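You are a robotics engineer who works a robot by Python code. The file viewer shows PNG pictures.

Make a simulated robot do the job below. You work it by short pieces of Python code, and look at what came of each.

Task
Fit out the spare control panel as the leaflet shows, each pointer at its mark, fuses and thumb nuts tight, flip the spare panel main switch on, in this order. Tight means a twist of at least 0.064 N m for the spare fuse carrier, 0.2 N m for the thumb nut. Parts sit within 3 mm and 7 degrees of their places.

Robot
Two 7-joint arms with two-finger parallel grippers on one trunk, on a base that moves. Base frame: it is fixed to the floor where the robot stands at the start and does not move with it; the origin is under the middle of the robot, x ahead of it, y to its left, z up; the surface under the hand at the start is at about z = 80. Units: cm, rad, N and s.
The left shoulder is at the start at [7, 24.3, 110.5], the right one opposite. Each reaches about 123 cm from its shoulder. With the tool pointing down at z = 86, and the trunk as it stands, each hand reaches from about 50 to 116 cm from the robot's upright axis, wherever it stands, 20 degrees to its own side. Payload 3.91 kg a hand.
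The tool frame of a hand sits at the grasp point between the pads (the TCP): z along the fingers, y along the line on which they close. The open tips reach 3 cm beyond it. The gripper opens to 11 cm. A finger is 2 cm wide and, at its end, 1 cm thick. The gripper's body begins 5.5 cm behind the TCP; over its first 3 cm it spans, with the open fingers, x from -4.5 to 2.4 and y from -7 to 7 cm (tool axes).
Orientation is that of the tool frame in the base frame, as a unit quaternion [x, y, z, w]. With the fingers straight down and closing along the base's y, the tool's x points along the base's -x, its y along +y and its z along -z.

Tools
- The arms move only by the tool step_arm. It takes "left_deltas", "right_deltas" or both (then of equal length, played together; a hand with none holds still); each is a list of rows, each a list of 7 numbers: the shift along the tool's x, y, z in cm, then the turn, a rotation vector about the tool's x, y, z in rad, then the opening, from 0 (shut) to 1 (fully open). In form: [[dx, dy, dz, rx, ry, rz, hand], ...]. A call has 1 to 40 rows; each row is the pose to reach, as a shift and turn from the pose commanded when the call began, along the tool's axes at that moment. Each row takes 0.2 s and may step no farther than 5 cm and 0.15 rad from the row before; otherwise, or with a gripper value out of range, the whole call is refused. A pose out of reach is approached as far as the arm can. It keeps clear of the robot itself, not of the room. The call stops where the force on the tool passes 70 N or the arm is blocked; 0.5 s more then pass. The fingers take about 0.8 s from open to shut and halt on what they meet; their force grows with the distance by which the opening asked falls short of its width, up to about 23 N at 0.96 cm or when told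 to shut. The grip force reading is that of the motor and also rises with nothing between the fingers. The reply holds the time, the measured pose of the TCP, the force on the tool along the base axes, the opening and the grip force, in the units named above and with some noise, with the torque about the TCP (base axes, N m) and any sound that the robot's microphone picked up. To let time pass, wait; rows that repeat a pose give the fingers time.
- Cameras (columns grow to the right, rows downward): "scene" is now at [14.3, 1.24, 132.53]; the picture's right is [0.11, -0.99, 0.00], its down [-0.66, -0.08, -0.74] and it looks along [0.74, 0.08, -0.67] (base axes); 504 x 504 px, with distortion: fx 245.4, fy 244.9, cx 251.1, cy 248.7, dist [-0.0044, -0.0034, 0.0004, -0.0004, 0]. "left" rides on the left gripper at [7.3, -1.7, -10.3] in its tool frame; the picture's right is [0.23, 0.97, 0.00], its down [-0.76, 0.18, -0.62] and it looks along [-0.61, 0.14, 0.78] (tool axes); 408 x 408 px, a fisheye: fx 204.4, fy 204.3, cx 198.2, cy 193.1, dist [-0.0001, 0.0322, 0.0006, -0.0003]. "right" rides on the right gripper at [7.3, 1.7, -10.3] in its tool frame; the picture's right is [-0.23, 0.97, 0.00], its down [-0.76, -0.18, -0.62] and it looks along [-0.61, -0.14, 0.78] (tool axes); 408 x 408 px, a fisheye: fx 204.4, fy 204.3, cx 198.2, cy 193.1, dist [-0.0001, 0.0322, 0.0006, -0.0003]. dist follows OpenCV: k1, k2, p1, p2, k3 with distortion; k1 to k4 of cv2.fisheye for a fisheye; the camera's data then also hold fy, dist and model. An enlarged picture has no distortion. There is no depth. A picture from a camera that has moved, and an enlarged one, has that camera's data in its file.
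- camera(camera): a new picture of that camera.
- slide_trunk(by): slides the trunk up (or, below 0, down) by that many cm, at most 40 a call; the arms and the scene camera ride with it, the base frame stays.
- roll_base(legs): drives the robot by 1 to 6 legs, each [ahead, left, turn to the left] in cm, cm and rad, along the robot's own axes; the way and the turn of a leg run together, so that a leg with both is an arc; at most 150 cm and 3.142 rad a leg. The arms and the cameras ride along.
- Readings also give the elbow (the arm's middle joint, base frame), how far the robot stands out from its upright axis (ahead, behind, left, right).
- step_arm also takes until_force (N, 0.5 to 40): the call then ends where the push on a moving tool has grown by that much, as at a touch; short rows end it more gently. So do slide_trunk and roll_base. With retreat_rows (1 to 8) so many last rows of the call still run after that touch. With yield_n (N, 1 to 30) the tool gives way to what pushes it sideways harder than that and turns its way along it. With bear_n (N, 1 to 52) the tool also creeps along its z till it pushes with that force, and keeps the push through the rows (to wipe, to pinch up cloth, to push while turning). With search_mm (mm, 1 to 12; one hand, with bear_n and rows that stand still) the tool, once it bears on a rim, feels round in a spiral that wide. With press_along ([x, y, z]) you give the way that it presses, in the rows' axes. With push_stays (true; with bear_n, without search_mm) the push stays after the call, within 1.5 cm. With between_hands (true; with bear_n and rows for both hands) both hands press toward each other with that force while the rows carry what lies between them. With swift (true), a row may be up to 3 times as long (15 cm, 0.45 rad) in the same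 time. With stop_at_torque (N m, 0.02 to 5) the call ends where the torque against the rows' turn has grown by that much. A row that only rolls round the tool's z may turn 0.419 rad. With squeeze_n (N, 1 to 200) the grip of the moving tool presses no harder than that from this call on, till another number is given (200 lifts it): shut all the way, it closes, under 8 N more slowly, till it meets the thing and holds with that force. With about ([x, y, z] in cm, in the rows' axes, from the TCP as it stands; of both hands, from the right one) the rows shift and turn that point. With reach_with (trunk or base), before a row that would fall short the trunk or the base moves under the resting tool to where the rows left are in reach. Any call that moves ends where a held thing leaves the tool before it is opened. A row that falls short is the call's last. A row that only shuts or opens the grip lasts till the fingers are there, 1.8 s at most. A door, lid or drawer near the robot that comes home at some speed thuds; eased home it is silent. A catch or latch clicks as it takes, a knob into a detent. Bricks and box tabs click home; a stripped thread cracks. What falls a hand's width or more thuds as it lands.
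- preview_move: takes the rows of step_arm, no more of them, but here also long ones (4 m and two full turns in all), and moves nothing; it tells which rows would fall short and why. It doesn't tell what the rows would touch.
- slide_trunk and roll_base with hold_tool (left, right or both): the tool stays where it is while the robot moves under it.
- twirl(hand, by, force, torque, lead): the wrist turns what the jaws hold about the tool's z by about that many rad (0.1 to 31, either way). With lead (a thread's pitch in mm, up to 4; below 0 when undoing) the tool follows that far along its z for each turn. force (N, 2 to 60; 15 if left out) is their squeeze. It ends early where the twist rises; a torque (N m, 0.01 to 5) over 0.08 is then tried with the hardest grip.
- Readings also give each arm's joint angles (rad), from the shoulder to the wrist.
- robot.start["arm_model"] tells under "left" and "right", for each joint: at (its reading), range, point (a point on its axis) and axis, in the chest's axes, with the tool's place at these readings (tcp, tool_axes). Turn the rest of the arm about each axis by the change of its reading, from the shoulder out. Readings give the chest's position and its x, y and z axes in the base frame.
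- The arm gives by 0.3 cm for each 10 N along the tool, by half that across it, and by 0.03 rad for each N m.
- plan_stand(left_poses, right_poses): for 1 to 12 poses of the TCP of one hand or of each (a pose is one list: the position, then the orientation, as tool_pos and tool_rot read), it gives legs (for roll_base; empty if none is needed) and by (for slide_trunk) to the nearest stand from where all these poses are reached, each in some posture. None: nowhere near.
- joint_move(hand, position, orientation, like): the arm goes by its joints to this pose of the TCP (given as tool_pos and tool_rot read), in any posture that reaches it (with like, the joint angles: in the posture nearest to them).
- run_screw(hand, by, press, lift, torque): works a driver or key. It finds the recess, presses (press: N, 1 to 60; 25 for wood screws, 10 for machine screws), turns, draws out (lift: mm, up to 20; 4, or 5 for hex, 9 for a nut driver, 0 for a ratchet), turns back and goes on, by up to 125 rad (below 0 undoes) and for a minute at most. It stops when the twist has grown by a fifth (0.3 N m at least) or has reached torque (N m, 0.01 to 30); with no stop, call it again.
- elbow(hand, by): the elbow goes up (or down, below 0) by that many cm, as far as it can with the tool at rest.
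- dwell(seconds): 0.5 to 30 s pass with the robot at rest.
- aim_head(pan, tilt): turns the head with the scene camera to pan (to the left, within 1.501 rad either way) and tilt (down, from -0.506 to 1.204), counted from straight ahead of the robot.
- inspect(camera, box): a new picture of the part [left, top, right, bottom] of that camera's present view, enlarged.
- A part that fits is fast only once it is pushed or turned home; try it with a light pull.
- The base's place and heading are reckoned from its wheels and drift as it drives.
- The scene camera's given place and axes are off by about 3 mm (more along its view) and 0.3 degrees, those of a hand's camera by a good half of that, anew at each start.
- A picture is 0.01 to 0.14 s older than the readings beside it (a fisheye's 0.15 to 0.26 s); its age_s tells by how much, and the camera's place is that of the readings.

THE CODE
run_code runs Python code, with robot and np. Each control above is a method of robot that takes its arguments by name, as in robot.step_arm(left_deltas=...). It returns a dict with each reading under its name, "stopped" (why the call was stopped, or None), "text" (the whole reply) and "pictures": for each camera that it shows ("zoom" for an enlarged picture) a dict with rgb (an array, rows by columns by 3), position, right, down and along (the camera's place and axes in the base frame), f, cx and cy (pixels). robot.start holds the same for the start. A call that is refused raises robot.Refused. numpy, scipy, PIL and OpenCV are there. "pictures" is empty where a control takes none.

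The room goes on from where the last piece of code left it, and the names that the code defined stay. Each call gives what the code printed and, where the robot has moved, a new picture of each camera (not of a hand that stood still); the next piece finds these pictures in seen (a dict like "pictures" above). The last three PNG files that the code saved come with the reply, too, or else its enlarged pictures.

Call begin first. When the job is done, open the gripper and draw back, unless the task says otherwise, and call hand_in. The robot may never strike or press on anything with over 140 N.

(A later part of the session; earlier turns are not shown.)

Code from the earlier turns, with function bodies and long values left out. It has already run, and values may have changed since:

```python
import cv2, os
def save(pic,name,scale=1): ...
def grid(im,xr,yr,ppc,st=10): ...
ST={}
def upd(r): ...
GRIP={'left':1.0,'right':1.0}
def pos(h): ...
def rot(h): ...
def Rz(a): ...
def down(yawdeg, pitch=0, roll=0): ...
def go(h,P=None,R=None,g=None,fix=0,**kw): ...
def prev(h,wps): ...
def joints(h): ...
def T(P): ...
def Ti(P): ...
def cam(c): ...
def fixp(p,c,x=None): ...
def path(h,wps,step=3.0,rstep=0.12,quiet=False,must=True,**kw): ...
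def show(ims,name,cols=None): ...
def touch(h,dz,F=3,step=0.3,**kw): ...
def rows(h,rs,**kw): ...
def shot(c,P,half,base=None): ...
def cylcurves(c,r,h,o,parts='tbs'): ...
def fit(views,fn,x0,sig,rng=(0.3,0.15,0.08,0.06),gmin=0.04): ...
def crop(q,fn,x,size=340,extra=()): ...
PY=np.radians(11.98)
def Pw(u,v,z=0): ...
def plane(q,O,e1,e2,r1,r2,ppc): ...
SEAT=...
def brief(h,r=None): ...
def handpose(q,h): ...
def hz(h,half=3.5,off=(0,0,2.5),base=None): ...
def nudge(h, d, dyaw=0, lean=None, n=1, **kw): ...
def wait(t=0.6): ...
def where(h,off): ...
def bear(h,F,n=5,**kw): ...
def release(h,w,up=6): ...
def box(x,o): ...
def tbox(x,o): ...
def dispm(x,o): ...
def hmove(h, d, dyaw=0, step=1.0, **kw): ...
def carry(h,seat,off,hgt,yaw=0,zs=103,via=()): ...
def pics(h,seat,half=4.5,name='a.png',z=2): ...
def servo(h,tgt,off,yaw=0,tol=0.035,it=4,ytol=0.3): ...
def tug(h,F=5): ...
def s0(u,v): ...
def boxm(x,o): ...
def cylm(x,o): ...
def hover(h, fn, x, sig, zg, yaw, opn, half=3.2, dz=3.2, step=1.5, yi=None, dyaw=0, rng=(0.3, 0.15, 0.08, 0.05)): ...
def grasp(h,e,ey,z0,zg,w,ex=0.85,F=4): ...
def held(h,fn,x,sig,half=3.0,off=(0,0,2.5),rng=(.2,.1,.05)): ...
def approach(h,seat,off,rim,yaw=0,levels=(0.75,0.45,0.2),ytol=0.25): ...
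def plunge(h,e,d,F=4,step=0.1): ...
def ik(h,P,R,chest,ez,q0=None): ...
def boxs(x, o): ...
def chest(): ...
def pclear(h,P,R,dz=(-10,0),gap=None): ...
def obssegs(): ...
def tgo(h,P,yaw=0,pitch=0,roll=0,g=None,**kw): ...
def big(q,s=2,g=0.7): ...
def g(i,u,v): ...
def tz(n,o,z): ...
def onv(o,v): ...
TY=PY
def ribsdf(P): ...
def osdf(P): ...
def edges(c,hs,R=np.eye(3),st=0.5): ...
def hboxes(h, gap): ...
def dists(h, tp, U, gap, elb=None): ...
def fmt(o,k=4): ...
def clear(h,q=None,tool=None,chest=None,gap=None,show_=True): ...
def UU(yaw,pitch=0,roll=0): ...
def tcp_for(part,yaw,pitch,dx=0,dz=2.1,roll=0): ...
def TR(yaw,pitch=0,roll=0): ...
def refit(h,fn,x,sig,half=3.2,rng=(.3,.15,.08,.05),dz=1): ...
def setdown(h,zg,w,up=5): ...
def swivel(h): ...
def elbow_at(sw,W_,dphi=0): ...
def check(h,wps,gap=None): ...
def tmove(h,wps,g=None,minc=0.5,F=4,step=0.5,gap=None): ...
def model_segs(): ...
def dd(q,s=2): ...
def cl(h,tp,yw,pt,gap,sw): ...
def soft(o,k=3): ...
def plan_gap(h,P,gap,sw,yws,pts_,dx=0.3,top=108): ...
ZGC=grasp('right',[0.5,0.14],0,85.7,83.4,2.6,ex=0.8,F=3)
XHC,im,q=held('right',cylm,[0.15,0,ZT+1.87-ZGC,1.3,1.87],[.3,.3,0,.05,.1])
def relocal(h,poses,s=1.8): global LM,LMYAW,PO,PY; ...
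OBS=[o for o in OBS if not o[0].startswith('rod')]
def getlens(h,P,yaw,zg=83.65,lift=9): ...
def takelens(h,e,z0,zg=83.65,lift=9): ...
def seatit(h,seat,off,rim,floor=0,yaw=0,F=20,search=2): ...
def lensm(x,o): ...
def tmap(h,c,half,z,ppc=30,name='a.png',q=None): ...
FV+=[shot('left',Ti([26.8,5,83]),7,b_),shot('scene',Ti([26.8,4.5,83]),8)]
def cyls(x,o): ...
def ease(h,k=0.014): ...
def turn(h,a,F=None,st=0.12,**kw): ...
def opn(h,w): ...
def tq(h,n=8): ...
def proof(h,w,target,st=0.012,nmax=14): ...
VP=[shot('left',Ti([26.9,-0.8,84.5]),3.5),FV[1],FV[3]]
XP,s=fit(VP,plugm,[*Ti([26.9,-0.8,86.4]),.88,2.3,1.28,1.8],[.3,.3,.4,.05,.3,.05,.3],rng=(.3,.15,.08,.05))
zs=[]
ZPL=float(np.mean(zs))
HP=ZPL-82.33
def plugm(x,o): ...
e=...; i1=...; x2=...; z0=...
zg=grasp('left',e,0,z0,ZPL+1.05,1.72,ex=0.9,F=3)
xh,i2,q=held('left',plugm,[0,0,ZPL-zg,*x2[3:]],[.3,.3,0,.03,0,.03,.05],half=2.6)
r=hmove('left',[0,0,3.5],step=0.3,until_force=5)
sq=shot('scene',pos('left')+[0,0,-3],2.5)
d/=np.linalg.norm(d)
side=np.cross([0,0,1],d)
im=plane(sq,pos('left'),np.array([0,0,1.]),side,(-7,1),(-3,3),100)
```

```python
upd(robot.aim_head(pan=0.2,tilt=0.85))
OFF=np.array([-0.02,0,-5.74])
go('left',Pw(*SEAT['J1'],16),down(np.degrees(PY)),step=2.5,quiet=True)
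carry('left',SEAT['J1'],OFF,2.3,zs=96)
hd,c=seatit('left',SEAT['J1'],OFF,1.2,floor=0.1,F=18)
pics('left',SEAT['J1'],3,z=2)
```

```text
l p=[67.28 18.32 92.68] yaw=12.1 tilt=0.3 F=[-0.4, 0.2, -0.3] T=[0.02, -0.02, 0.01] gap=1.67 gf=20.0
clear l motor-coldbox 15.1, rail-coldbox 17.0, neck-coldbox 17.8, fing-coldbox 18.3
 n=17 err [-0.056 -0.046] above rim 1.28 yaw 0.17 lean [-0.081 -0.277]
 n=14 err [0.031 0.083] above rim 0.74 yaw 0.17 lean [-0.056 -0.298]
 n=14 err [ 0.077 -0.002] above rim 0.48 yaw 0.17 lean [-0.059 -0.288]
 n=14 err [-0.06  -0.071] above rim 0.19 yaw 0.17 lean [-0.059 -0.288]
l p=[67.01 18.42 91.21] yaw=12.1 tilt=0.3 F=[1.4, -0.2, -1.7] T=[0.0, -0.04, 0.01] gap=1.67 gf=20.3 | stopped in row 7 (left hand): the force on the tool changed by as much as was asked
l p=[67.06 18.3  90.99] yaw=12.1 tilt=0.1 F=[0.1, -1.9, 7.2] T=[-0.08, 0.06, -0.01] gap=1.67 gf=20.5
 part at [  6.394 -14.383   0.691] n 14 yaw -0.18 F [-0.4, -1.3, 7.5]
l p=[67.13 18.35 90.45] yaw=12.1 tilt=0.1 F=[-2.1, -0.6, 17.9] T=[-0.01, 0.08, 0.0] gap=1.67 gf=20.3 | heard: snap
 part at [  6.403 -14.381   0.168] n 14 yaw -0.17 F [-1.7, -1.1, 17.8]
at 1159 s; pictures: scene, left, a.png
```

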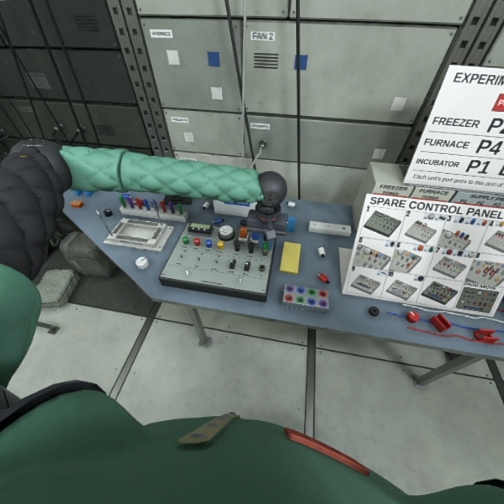

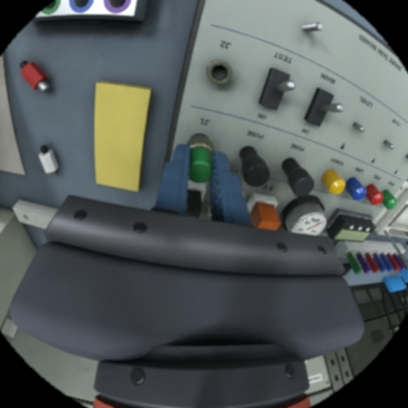

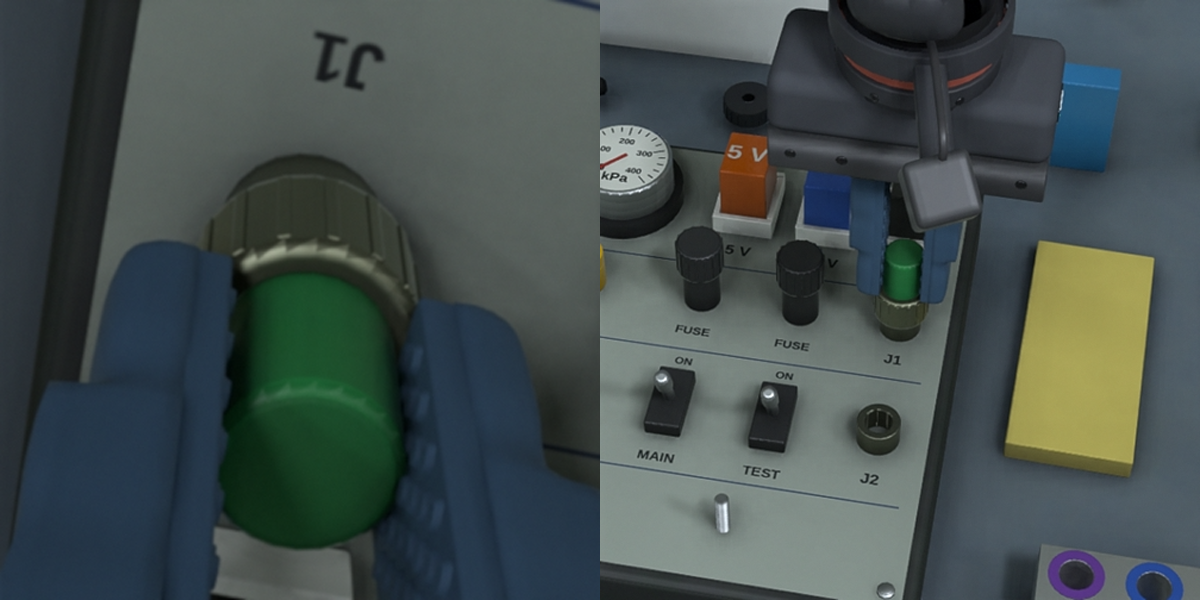

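```python
import inspect as _i
tug('left'); release('left',2.5,8); wait()
pics('left',SEAT['J1'] if 'J1' in SEAT else list(SEAT.values())[0],6)
print(SEAT); print(ST['left_finger_gap'],ST['right_finger_gap'],T(pos('left')),T(pos('right')))
```

```text
tug: held rose 0.00 [0.3, 0.4, -2.3]
l p=[67.16 18.4  98.33] yaw=12.1 tilt=0.2 F=[-0.6, 0.2, -0.4] T=[-0.04, 0.02, 0.01] gap=2.45 gf=0.0
{'fuse1': (6.4, -5.2), 'fuse2': (6.4, -9.8), 'J1': (6.4, -14.405), 'J2': (0.005, -14.405), 'stud1': (-5.665, 7.595), 'stud2': (-5.665, -8.7), 'mode': (0.005, 11.6), 'flow': (0.005, 5.8), 'level': (0, 0), 'pass': (6.4, 12.4), 'fail': (6.4, 8.4), 'link': (6.4, 4.4), 'power': (6.4, 0.4), 'ring': (12.1, -0.105), 'disp': (12.295, 9.195), 's5': (12.295, -6.205), 's12': (12.295, -10.21), 's28': (12.295, -14.215), 'main': (0, -5.2), 'test': (0, -9.8)}
2.45 2.52 [ 7.565 25.822 98.33 ] [-12.11  -28.262 116.   ]
at 1166 s; pictures: scene, left, a.png
```

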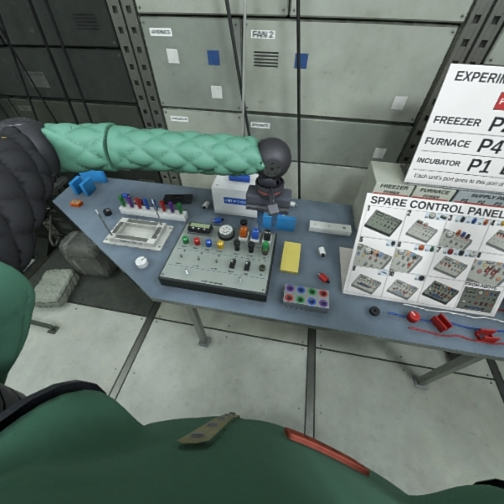

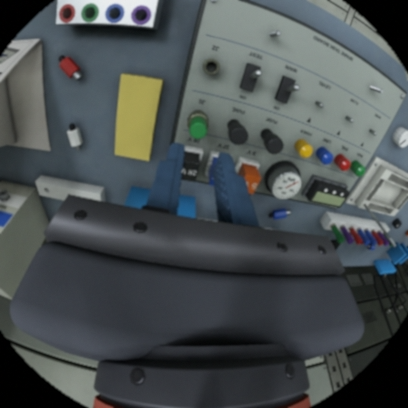

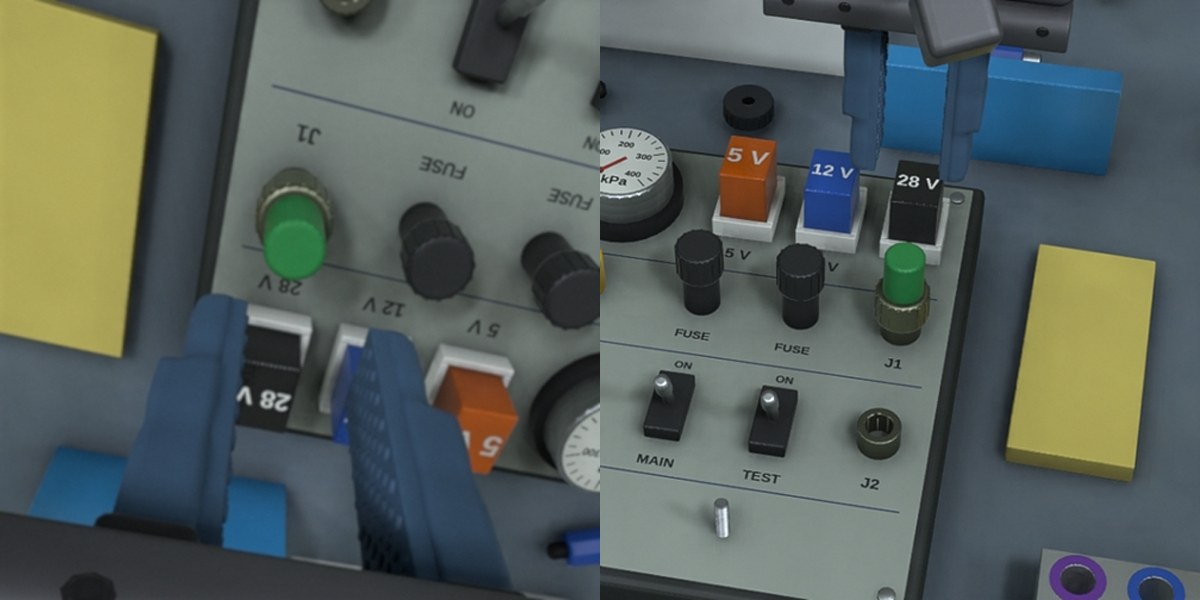

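```python
path('left',[([67,18.4,108],None),([55,62,112],None)],step=3,quiet=True);wait();clear('left')
upd(robot.aim_head(pan=-0.45,tilt=0.7));wait()
p=cam('scene');save(p['rgb'],'a.png')
```

```text
clear l fing-rod1 15.9, fing-rod2 17.7, rail-rod1 23.2, motor-rod2 24.4
at 1174 s; pictures: scene, left, a.png
```

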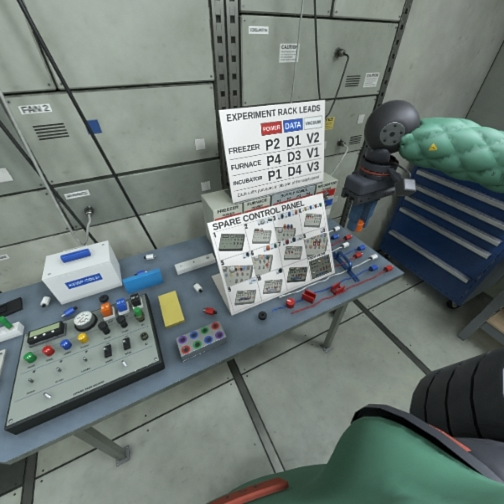

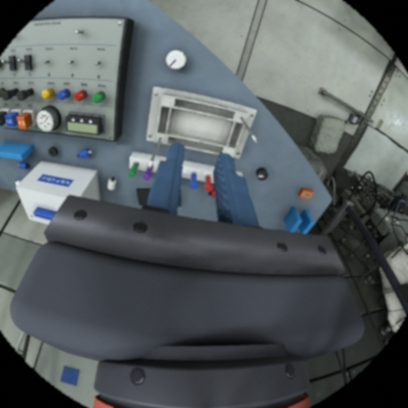

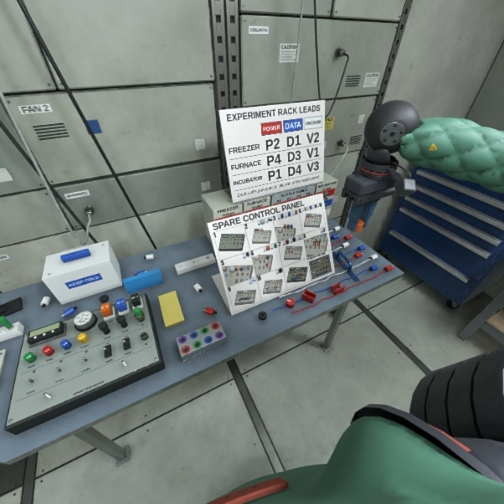

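```python
for i,b in enumerate([[214,245,284,315],[265,225,340,300],[210,195,335,320]]):
    z=robot.inspect(camera='scene',box=b)['pictures']['zoom'];save(cv2.resize(z['rgb'],(1000,1000),interpolation=cv2.INTER_CUBIC),'abc'[i]+'.png')
print(os.listdir('.'))
```

```text
['now.json', '.link', '.new', 'a.png', '.mark', 'c.png', 'z0.png', '.shown', 'z.png', 'printed.txt', 'pics', 'b.png']
at 1174 s; pictures: a.png, b.png, c.png
```

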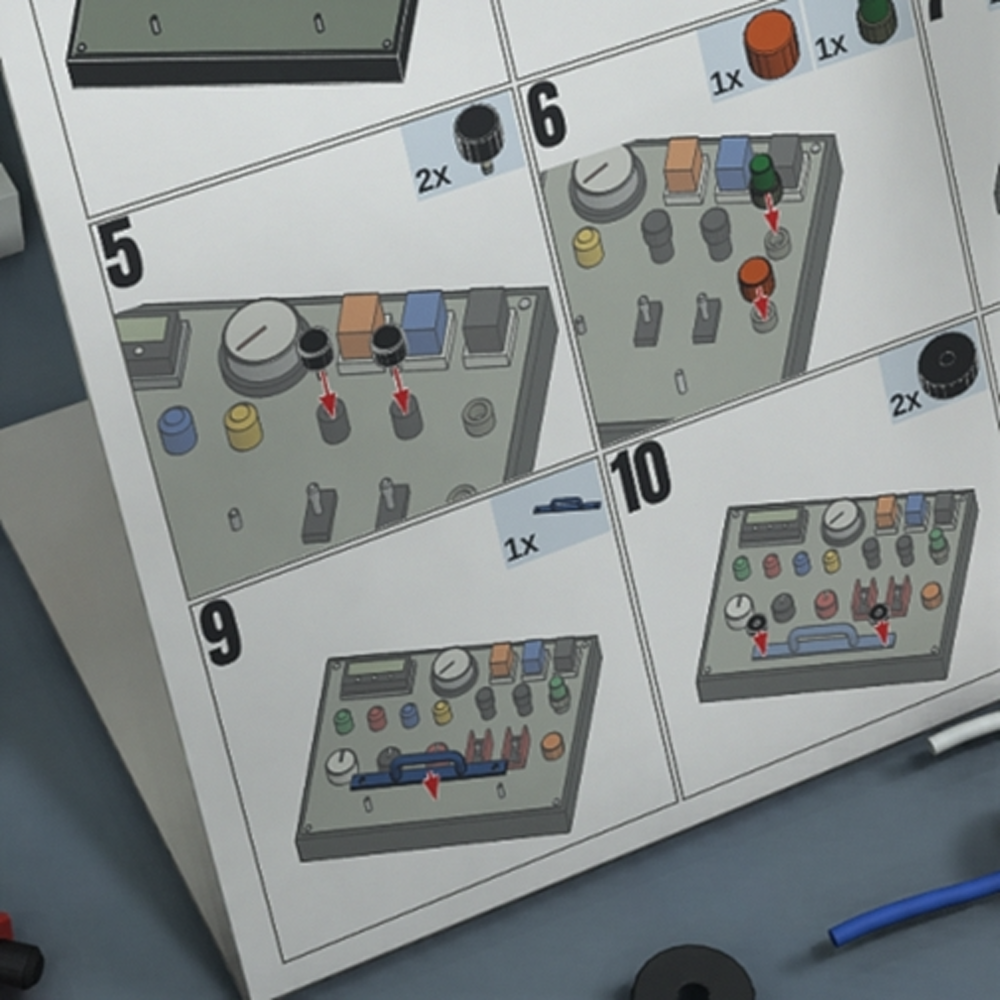

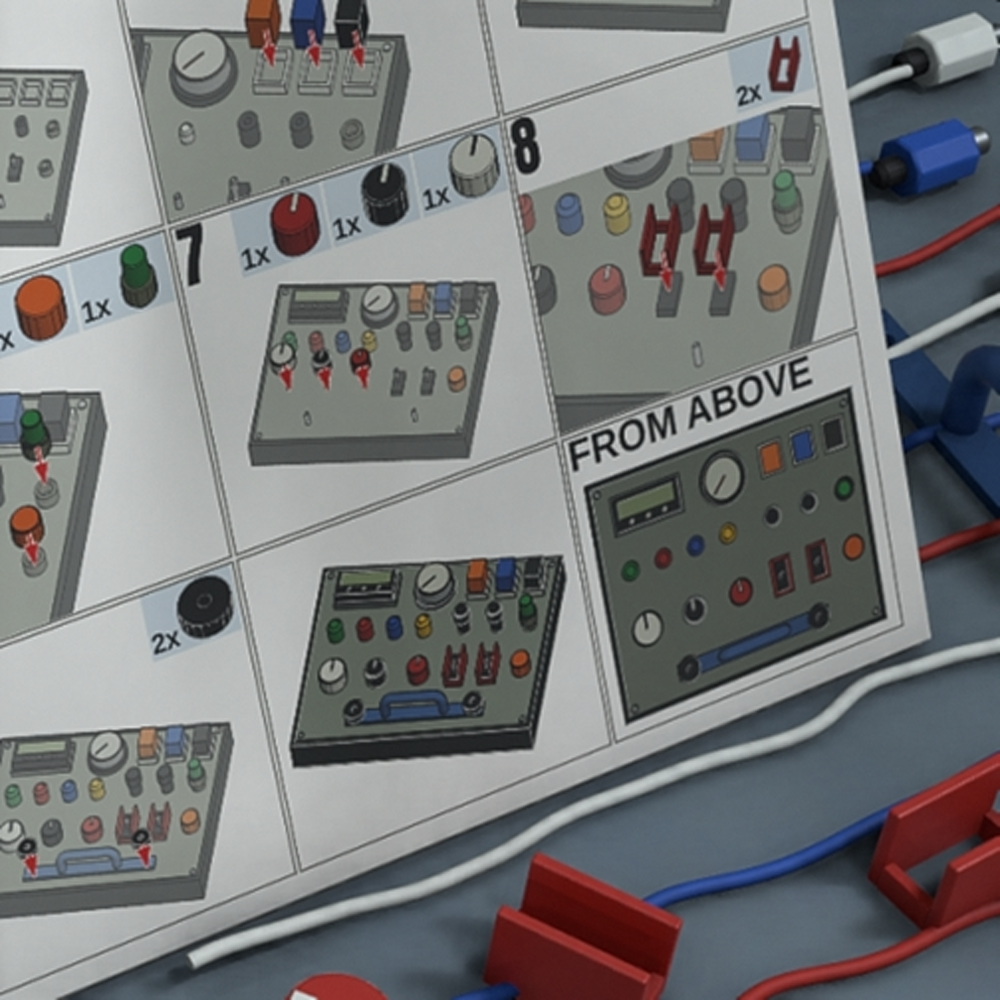

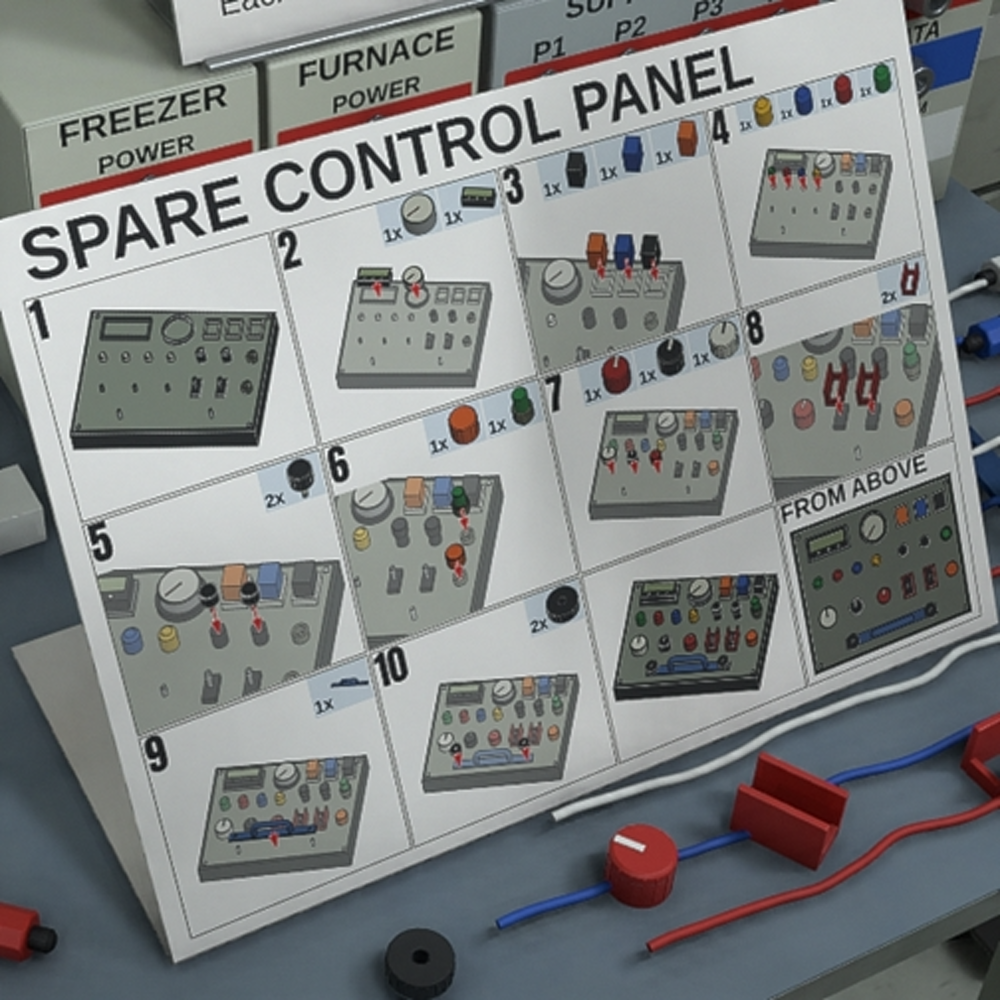

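```python
upd(robot.aim_head(pan=0.2,tilt=0.85))
h='right';print(XHC,ZGC,OFF)
OFF=np.array([0.18,-0.02,-3.45])
p=pos(h);W=[([p[0]-3,p[1],116],None),([52,-10,112],down(np.degrees(PY))),([60,0,104],None)]
print(p,check(h,[(w[0],w[1] if w[1] is not None else down(np.degrees(PY)),None) for w in W],2.5))
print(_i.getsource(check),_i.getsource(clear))
print([ (k) for k in OBS])
```

```text
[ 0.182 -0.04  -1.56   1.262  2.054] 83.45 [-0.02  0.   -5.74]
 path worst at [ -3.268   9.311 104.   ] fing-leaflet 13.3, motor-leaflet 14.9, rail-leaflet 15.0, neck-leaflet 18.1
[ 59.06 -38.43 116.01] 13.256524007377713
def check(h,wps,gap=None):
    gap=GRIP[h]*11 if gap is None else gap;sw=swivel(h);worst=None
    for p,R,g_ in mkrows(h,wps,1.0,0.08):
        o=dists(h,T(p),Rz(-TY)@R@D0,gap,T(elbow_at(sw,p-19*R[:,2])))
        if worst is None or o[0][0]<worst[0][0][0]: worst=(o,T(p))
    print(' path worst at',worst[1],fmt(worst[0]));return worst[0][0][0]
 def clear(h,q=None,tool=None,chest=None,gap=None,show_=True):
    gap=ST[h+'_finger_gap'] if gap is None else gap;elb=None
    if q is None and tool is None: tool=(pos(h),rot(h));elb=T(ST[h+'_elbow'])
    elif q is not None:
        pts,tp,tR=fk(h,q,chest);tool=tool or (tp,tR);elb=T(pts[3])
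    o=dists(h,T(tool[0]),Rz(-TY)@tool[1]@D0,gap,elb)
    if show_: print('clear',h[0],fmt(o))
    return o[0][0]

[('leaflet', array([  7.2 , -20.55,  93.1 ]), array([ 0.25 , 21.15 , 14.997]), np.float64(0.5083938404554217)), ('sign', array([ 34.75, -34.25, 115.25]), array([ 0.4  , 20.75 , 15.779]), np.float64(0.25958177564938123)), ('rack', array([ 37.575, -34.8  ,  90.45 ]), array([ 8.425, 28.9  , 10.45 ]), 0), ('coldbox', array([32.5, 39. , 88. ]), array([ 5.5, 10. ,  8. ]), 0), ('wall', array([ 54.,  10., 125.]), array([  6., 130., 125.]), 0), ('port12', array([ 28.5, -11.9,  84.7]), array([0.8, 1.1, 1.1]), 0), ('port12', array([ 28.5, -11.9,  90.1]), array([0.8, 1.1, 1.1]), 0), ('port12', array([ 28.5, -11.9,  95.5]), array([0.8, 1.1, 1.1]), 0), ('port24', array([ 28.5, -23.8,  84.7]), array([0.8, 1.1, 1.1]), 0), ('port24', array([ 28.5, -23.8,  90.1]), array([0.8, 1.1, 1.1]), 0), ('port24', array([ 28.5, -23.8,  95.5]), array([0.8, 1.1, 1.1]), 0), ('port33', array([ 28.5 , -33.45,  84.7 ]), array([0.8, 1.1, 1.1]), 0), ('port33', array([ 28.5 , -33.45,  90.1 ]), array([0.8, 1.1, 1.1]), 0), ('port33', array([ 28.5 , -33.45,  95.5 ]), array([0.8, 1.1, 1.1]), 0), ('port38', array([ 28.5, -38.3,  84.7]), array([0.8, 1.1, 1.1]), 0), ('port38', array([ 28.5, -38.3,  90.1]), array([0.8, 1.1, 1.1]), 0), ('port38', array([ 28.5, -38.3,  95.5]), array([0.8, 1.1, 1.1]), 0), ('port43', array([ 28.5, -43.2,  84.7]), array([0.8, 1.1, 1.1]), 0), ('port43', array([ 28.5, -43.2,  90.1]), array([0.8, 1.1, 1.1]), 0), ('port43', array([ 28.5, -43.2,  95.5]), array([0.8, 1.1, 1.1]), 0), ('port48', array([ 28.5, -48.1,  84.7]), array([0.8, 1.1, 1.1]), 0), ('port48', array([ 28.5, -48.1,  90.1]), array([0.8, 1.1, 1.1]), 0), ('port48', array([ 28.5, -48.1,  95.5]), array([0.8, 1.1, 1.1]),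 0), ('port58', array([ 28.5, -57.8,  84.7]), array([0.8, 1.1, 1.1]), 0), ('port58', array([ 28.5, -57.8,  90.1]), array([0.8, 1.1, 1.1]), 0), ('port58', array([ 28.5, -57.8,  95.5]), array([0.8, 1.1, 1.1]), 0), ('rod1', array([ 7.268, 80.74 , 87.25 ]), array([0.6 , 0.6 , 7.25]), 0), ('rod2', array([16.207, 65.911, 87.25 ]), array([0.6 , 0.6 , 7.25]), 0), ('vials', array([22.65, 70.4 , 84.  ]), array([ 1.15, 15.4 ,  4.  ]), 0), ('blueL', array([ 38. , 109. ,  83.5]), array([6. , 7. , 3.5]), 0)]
at 1175 s; pictures: scene
```

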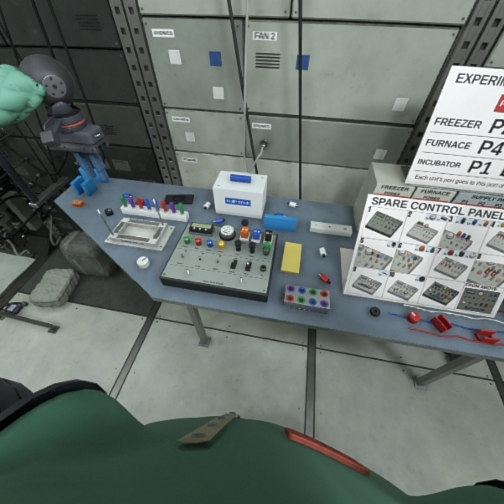

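```python
path(h,W,step=3,quiet=True);wait()
carry(h,SEAT['J2'],OFF,4.0,0,zs=100);wait()
xh,im,q=held(h,cylm,XHC,[.3,.3,.02,.05,.1])
c=where(h,OFF);print(joints(h) if False else '')
show([im,cv2.resize(shot('scene',Pw(*SEAT['J2'],3),4.5)['rgb'],(450,450))],'a.png')
```

```text
r p=[ 55.13 -29.29 114.68] yaw=11.9 tilt=0.4 F=[-0.3, -0.2, -0.2] T=[-0.01, 0.02, 0.02] gap=2.52 gf=14.9 | right hand out of reach, approached as far as the arm can: row 6 (row 6: joint 4 at its end (1 is at the shoulder); short by 2.0 cm and 0.0 rad)
Traceback (most recent call last):
  File "code110", line 1, in <module>
    path(h,W,step=3,quiet=True);wait()
    ~~~~^^^^^^^^^^^^^^^^^^^^^^^
  File "code19", line 32, in path
    if must and bad: raise Stop('move did not finish')
                     ^^^^^^^^^^^^^^^^^^^^^^^^^^^^^^^^^
Stop: move did not finish
at 1178 s; pictures: scene, right
```

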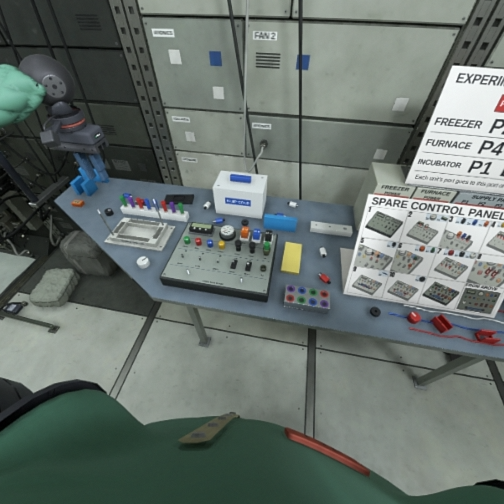

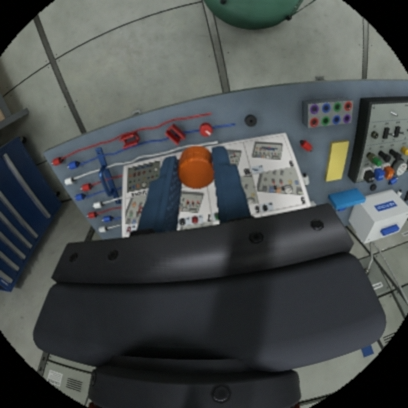

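```python
print(ST['right_joints'] if 'right_joints' in ST else [k for k in ST])
R=down(np.degrees(PY))
W=[([60,-26,115],R,None),([62,-8,112],R,None),([60,5,103],R,None),(Pw(*SEAT['J2'],14),R,None),(Pw(*SEAT['J2'],3.5),R,None)]
check(h,W,2.5);print(prev(h,W))
```

```text
['stopped', 'time', 'left_tool_pos', 'left_tool_rot', 'left_contact_force', 'left_mean force', 'left_wrist_torque', 'left_finger_gap', 'left_gripper_force', 'left_joint angles', 'left_elbow', 'right_tool_pos', 'right_tool_rot', 'right_contact_force', 'right_mean force', 'right_wrist_torque', 'right_finger_gap', 'right_gripper_force', 'right_joint angles', 'right_elbow', 'trunk travel left (down, up)', 'robot x, y, heading', 'stands out', 'chest position', 'chest axes', 'head pan, tilt', "right joints allow a turn about the tool's z of", "left joints allow a turn about the tool's z of", 'left hand out of reach, approached as far as the arm can', 'stopped in row 17 (left hand)', 'stopped in row 15 (left hand)', 'heard', 'stopped in row 3 (left hand)', 'stopped in row 4 (left hand)', 'stopped in row 5 (left hand)', 'the left tool went since the first touch', 'stopped in row 9 (left hand)', 'stopped in row 8 (left hand)', 'stopped in row 7 (right hand)', 'stopped in row 11 (right hand)', 'stopped in row 13 (right hand)', 'stopped in row 14 (right hand)', 'stopped in row 10 (right hand)', 'stopped in row 11 (left hand)', 'stopped in row 19 (left hand)', 'stopped in row 18 (left hand)', 'stopped in row 7 (left hand)', 'stopped in row 10 (left hand)', 'fingers rolled', 'strokes', 'stopped in row 6 (left hand)', 'right hand out of reach, approached as far as the arm can']
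 path worst at [ 1.096 25.725 88.05 ] fore-leaflet 8.9, rail-leaflet 19.8, motor-coldbox 21.5, fing-leaflet 22.4
every row is in reach
{'stopped': None, 'text': 'every row is in reach', 'every row is in reach': '', 'pictures': {}}
at 1178 s; pictures: scene
```

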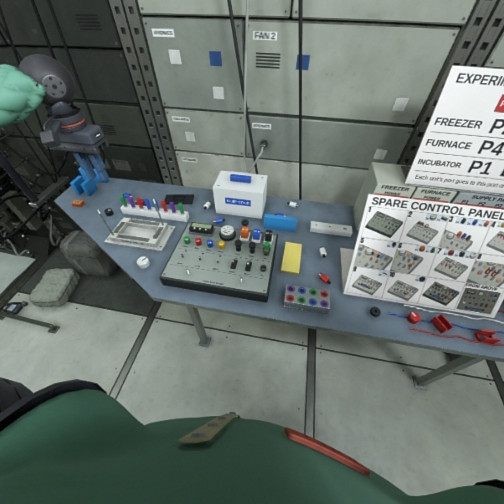

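```python
path(h,W[:3],step=3,quiet=True);wait();clear(h)
carry(h,SEAT['J2'],OFF,4.0,0,zs=100);wait()
xh,im,q=held(h,cylm,XHC,[.3,.3,.02,.05,.1])
c=where(h,OFF)
show([im,cv2.resize(shot('scene',Pw(*SEAT['J2'],3),4.5)['rgb'],(450,450))],'a.png')
```

```text
clear r fing-leaflet 15.2, rail-leaflet 15.6, motor-leaflet 16.8, fore-leaflet 19.1
r p=[60.77 16.89 92.28] yaw=11.9 tilt=0.1 F=[0.6, -0.6, 0.5] T=[0.02, 0.01, 0.01] gap=2.52 gf=14.8
clear r fore-leaflet 11.1, rail-leaflet 20.2, motor-coldbox 21.7, fing-leaflet 22.5
held [ 0.198 -0.045 -1.56   1.267  2.097] n=49/92 med=0.007
 part at [ -0.016 -14.403   4.381] n 12 yaw -0.20 F [-0.9, 0.5, 0.4]
at 1188 s; pictures: scene, right, a.png
```

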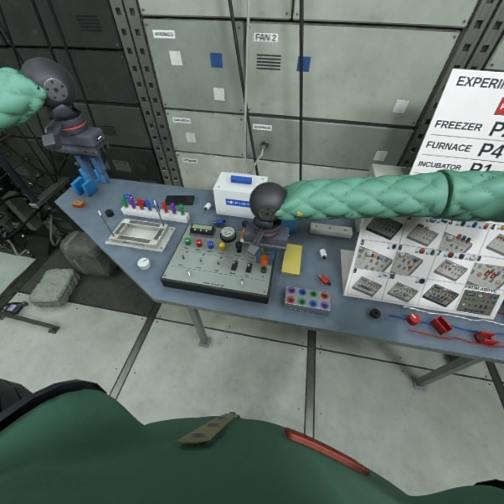

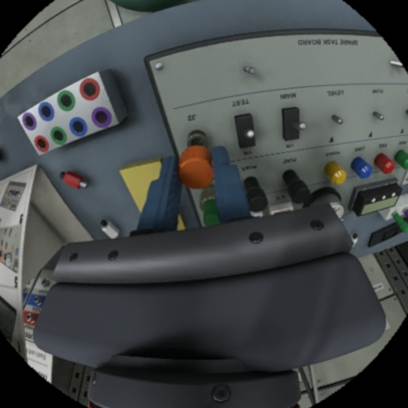

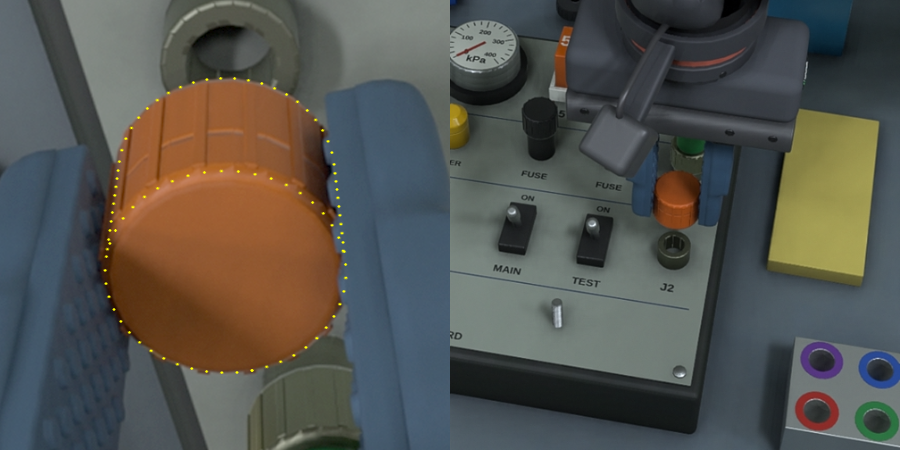

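```python
OFF=np.array([0.19,-0.035,-3.5])
nudge(h,[0,0,-1.8],n=4)
e,cur=approach(h,SEAT['J2'],OFF,1.25,0)
r=plunge(h,e,cur[2]+0.3);print(r['text'][-300:]);c=where(h,OFF)
pics(h,SEAT['J2'])
```

```text
n=9 err [ 0.003 -0.026] above rim 1.38 yaw 0.20 lean [-0.079  0.053]
 n=10 err [ 0.04  -0.006] above rim 0.68 yaw 0.21 lean [-0.024  0.047]
 n=9 err [-0.     0.055] above rim 0.38 yaw 0.20 lean [-0.025  0.023]
 n=9 err [-0.014  0.025] above rim 0.24 yaw 0.20 lean [-0.003  0.012]
r p=[60.69 16.95 89.03] yaw=11.9 tilt=0.1 F=[0.4, 0.1, -1.3] T=[0.01, 0.0, 0.0] gap=2.52 gf=14.8 | stopped in row 6 (right hand): the force on the tool changed by as much as was asked
4, -0.51, 125.35]
chest axes: [[0.9801, 0.1981, -0.0075], [-0.1982, 0.9802, -0.003], [0.0068, 0.0044, 1.0]]
head pan, tilt: [0.202, 0.852]
stopped in row 6 (right hand): the force on the tool changed by as much as was asked; the commanded pose now lies on the row's line, as far along as the tool got
 part at [  0.007 -14.396   1.069] n 9 yaw -0.19 F [-0.1, -0.3, 0.3]
at 1196 s; pictures: scene, right, a.png
```

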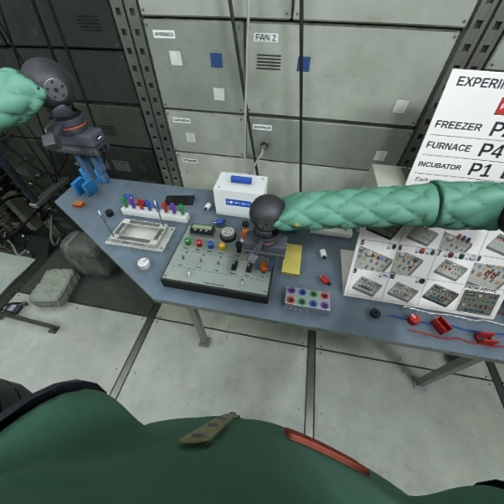

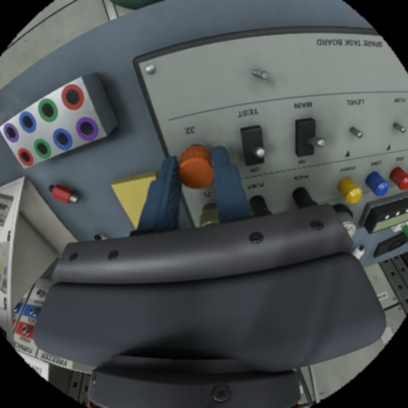

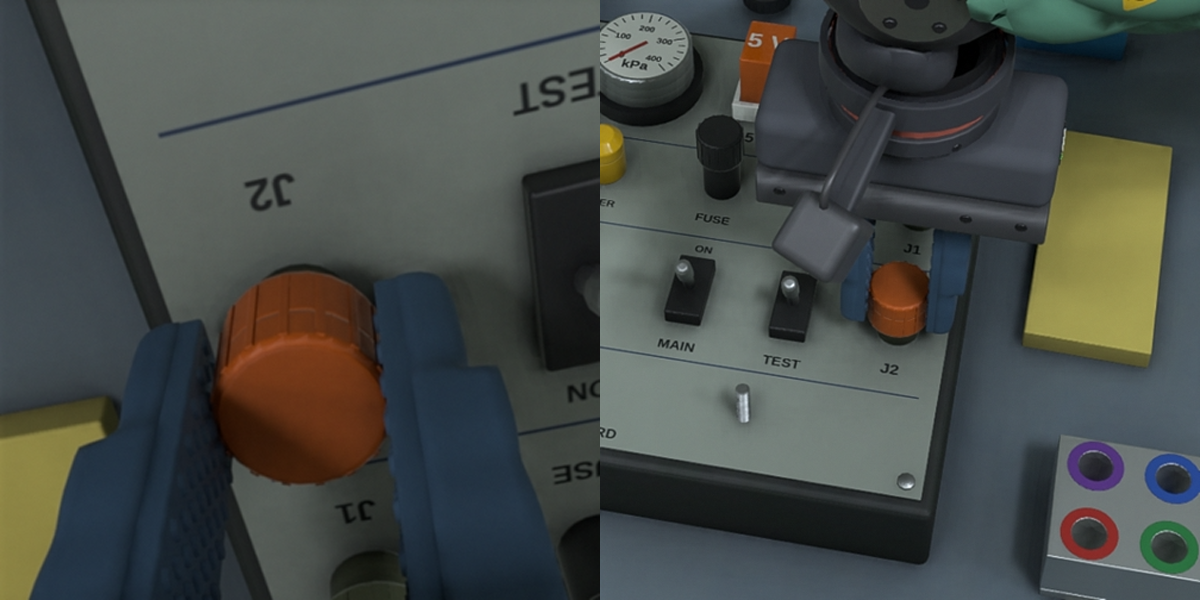

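```python
r=bear(h,10,10);c=where(h,OFF)
pics(h,SEAT['J2'],3.5)
```

```text
r p=[60.7  17.07 87.88] yaw=12.0 tilt=0.2 F=[1.2, -3.2, 9.7] T=[-0.03, -0.1, 0.04] gap=2.52 gf=15.3 | heard: snap
 part at [  0.065 -14.416  -0.162] n 9 yaw -0.21 F [1.9, -2.6, 9.5]
at 1199 s; pictures: scene, right, a.png
```

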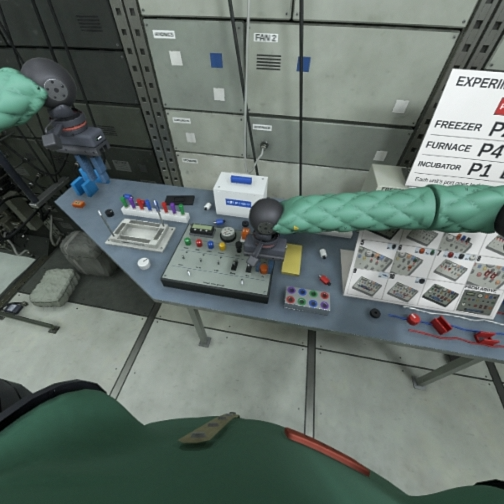

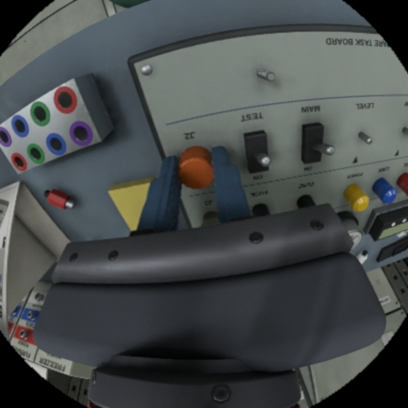

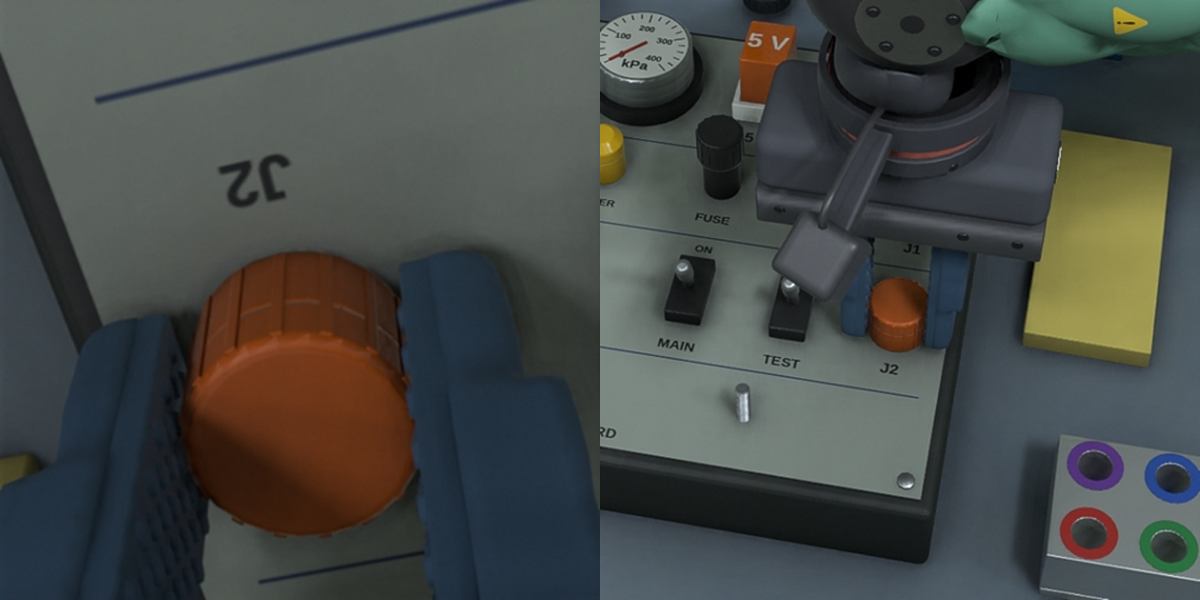

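```python
tug(h); release(h,3.3,8); wait()
a_=hz(h,5,(0,0,11));b_=shot('scene',Pw(*SEAT['J2'],2),4.5)
show([cv2.resize(i['rgb'],(600,600)) for i in (a_,b_)],'a.png')
R=TR(0,0)
W=[(Ti([-4,20,101]),R,None),(Ti([-9,0,101]),R,None),(Ti([-9,-18,98]),R,None),(Ti([-5.2,-18.4,87]),R,None),(Ti([-5.2,-18.4,83.4]),R,None)]
check(h,W,4.5);prev(h,W)
for yw in (-35,0,35): print(yw,fmt(dists(h,np.array([-5.2,-18.4,83.4]),Rz(np.radians(yw)),4.5,None)))
```

```text
tug: held rose 0.02 [3.1, 1.1, -1.2]
r p=[60.78 17.03 95.94] yaw=11.9 tilt=0.3 F=[-0.4, 0.6, 0.4] T=[0.01, 0.03, -0.02] gap=3.29 gf=0.0
 path worst at [ -5.2 -18.4  83.4] fing-leaflet 3.8, motor-leaflet 4.8, rail-leaflet 6.4, neck-leaflet 8.0
every row is in reach
-35 fing-leaflet 1.9, rail-leaflet 4.0, motor-leaflet 4.6, neck-leaflet 8.0
0 fing-leaflet 3.8, motor-leaflet 4.8, rail-leaflet 6.4, neck-leaflet 8.0
35 fing-leaflet 1.9, rail-leaflet 4.0, motor-leaflet 4.6, neck-leaflet 8.0
at 1207 s; pictures: scene, right, a.png
```

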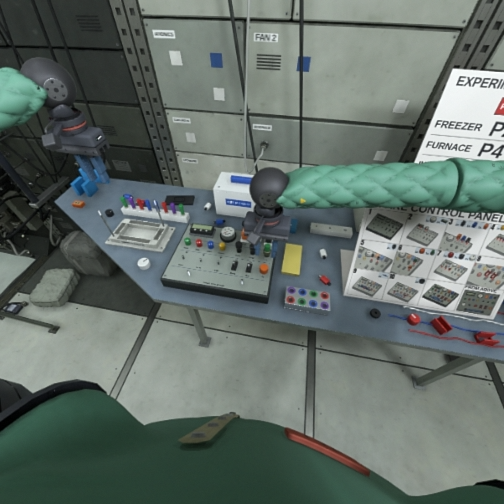

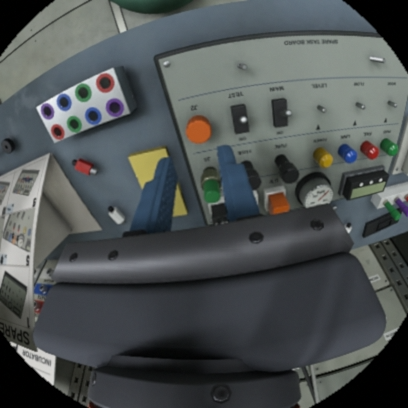

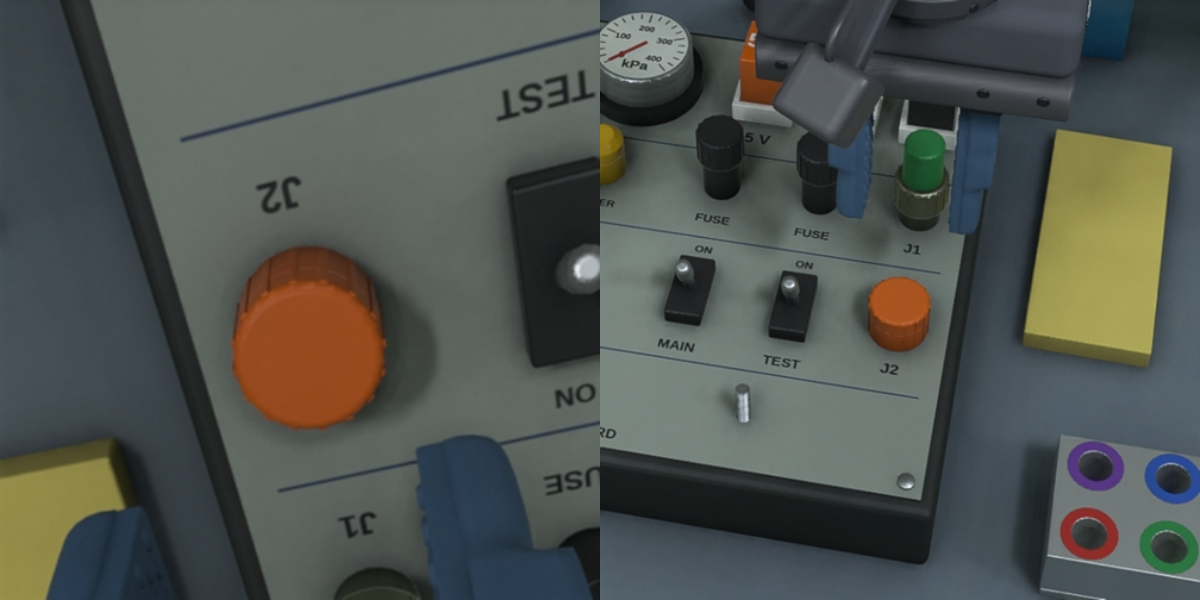

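```python
GRIP[h]=4.6/11
path(h,[(w[0],w[1],4.6/11) for w in W[:3]],step=3,quiet=True);wait();clear(h)
tmove(h,[([-6,-20,93],(0,0))],F=0,step=2);wait()
q1=tmap(h,(-5,-22),8,82,ppc=50,name='a.png')
```

```text
clear r fing-leaflet 14.0, motor-leaflet 15.3, rail-leaflet 16.9, neck-leaflet 18.6
 path worst at [ -6. -20.  93.] fing-leaflet 8.9, motor-leaflet 10.1, rail-leaflet 11.7, neck-leaflet 13.3
[ -5.947 -19.981  92.97 ] elbow [-37.87  -57.502 122.94 ] sw 83 clear r fing-leaflet 8.8, motor-leaflet 10.0, rail-leaflet 11.7, neck-leaflet 13.2
at 1214 s; pictures: scene, right, a.png
```

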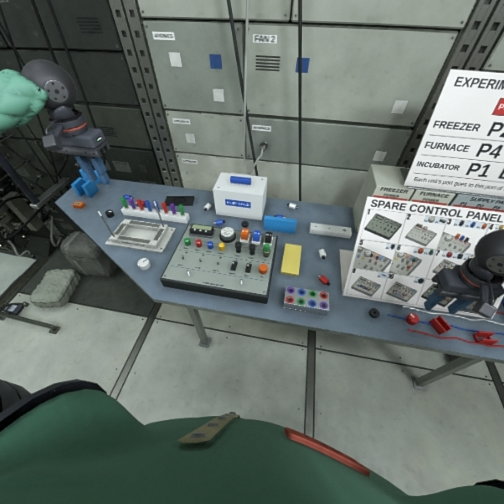

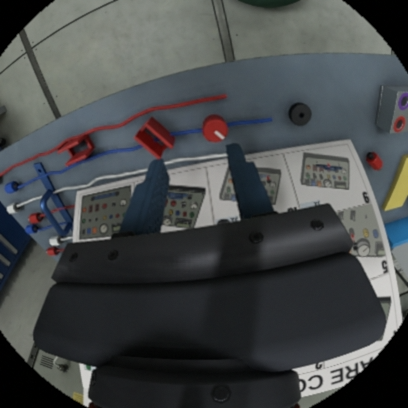

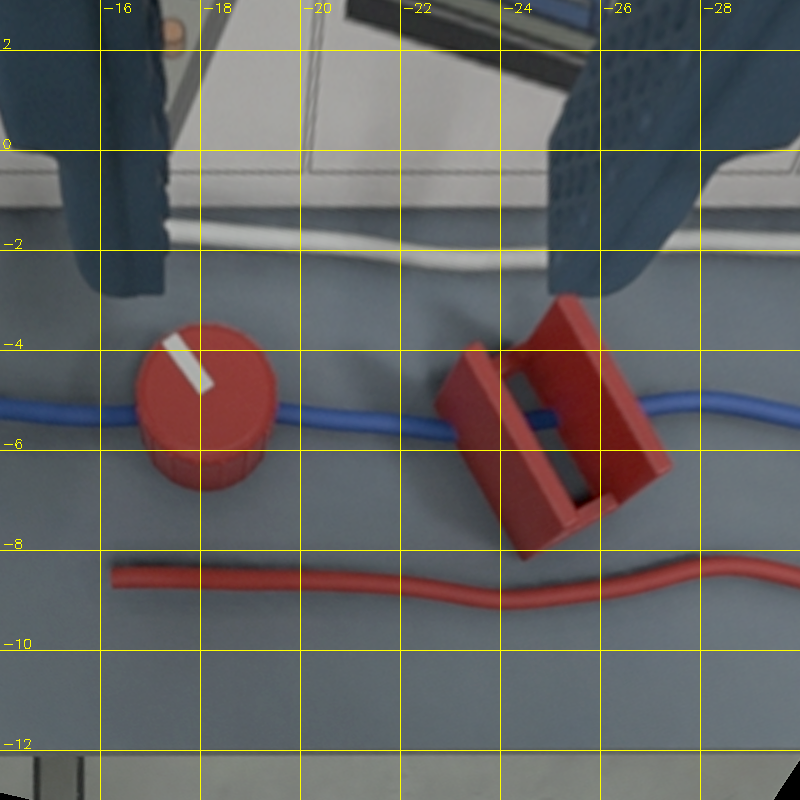

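```python
P=Ti([-4.95,-18.15,82.05]);x0=[P[0],P[1],82.05,1.4,2.0]
q1=shot(h,P-[0,0,1],3.2)
x1,s=fit([q1],cyls,x0,[.5,.5,.01,.1,.01],rng=(.3,.15,.08,.05));print(x1,s)
tmove(h,[([-4.95,-18.15,87],(25,0))],F=0,step=1.5,g=3.8/11);wait()
q2=shot(h,P-[0,0,1],3.0);q3=shot('scene',P-[0,0,1],3.0)
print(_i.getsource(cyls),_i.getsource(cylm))
x2,s=fit([q1,q2],cylm,x1,[.5,.5,.3,.1,.3],rng=(.3,.15,.08,.05));print(x2,s,T(x2[:3]))
show([crop(q,cylm,x2,450) for q in (q1,q2,q3)],'a.png')
```

```text
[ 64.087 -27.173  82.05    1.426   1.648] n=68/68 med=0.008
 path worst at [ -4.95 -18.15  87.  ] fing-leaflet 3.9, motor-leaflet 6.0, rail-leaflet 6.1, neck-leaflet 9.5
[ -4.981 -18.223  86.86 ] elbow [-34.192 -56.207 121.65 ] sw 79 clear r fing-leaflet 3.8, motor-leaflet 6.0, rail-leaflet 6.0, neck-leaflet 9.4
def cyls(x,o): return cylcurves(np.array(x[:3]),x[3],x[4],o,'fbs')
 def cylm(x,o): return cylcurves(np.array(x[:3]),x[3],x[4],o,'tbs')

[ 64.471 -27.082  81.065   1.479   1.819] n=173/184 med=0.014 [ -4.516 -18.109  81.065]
at 1217 s; pictures: scene, right, a.png
```

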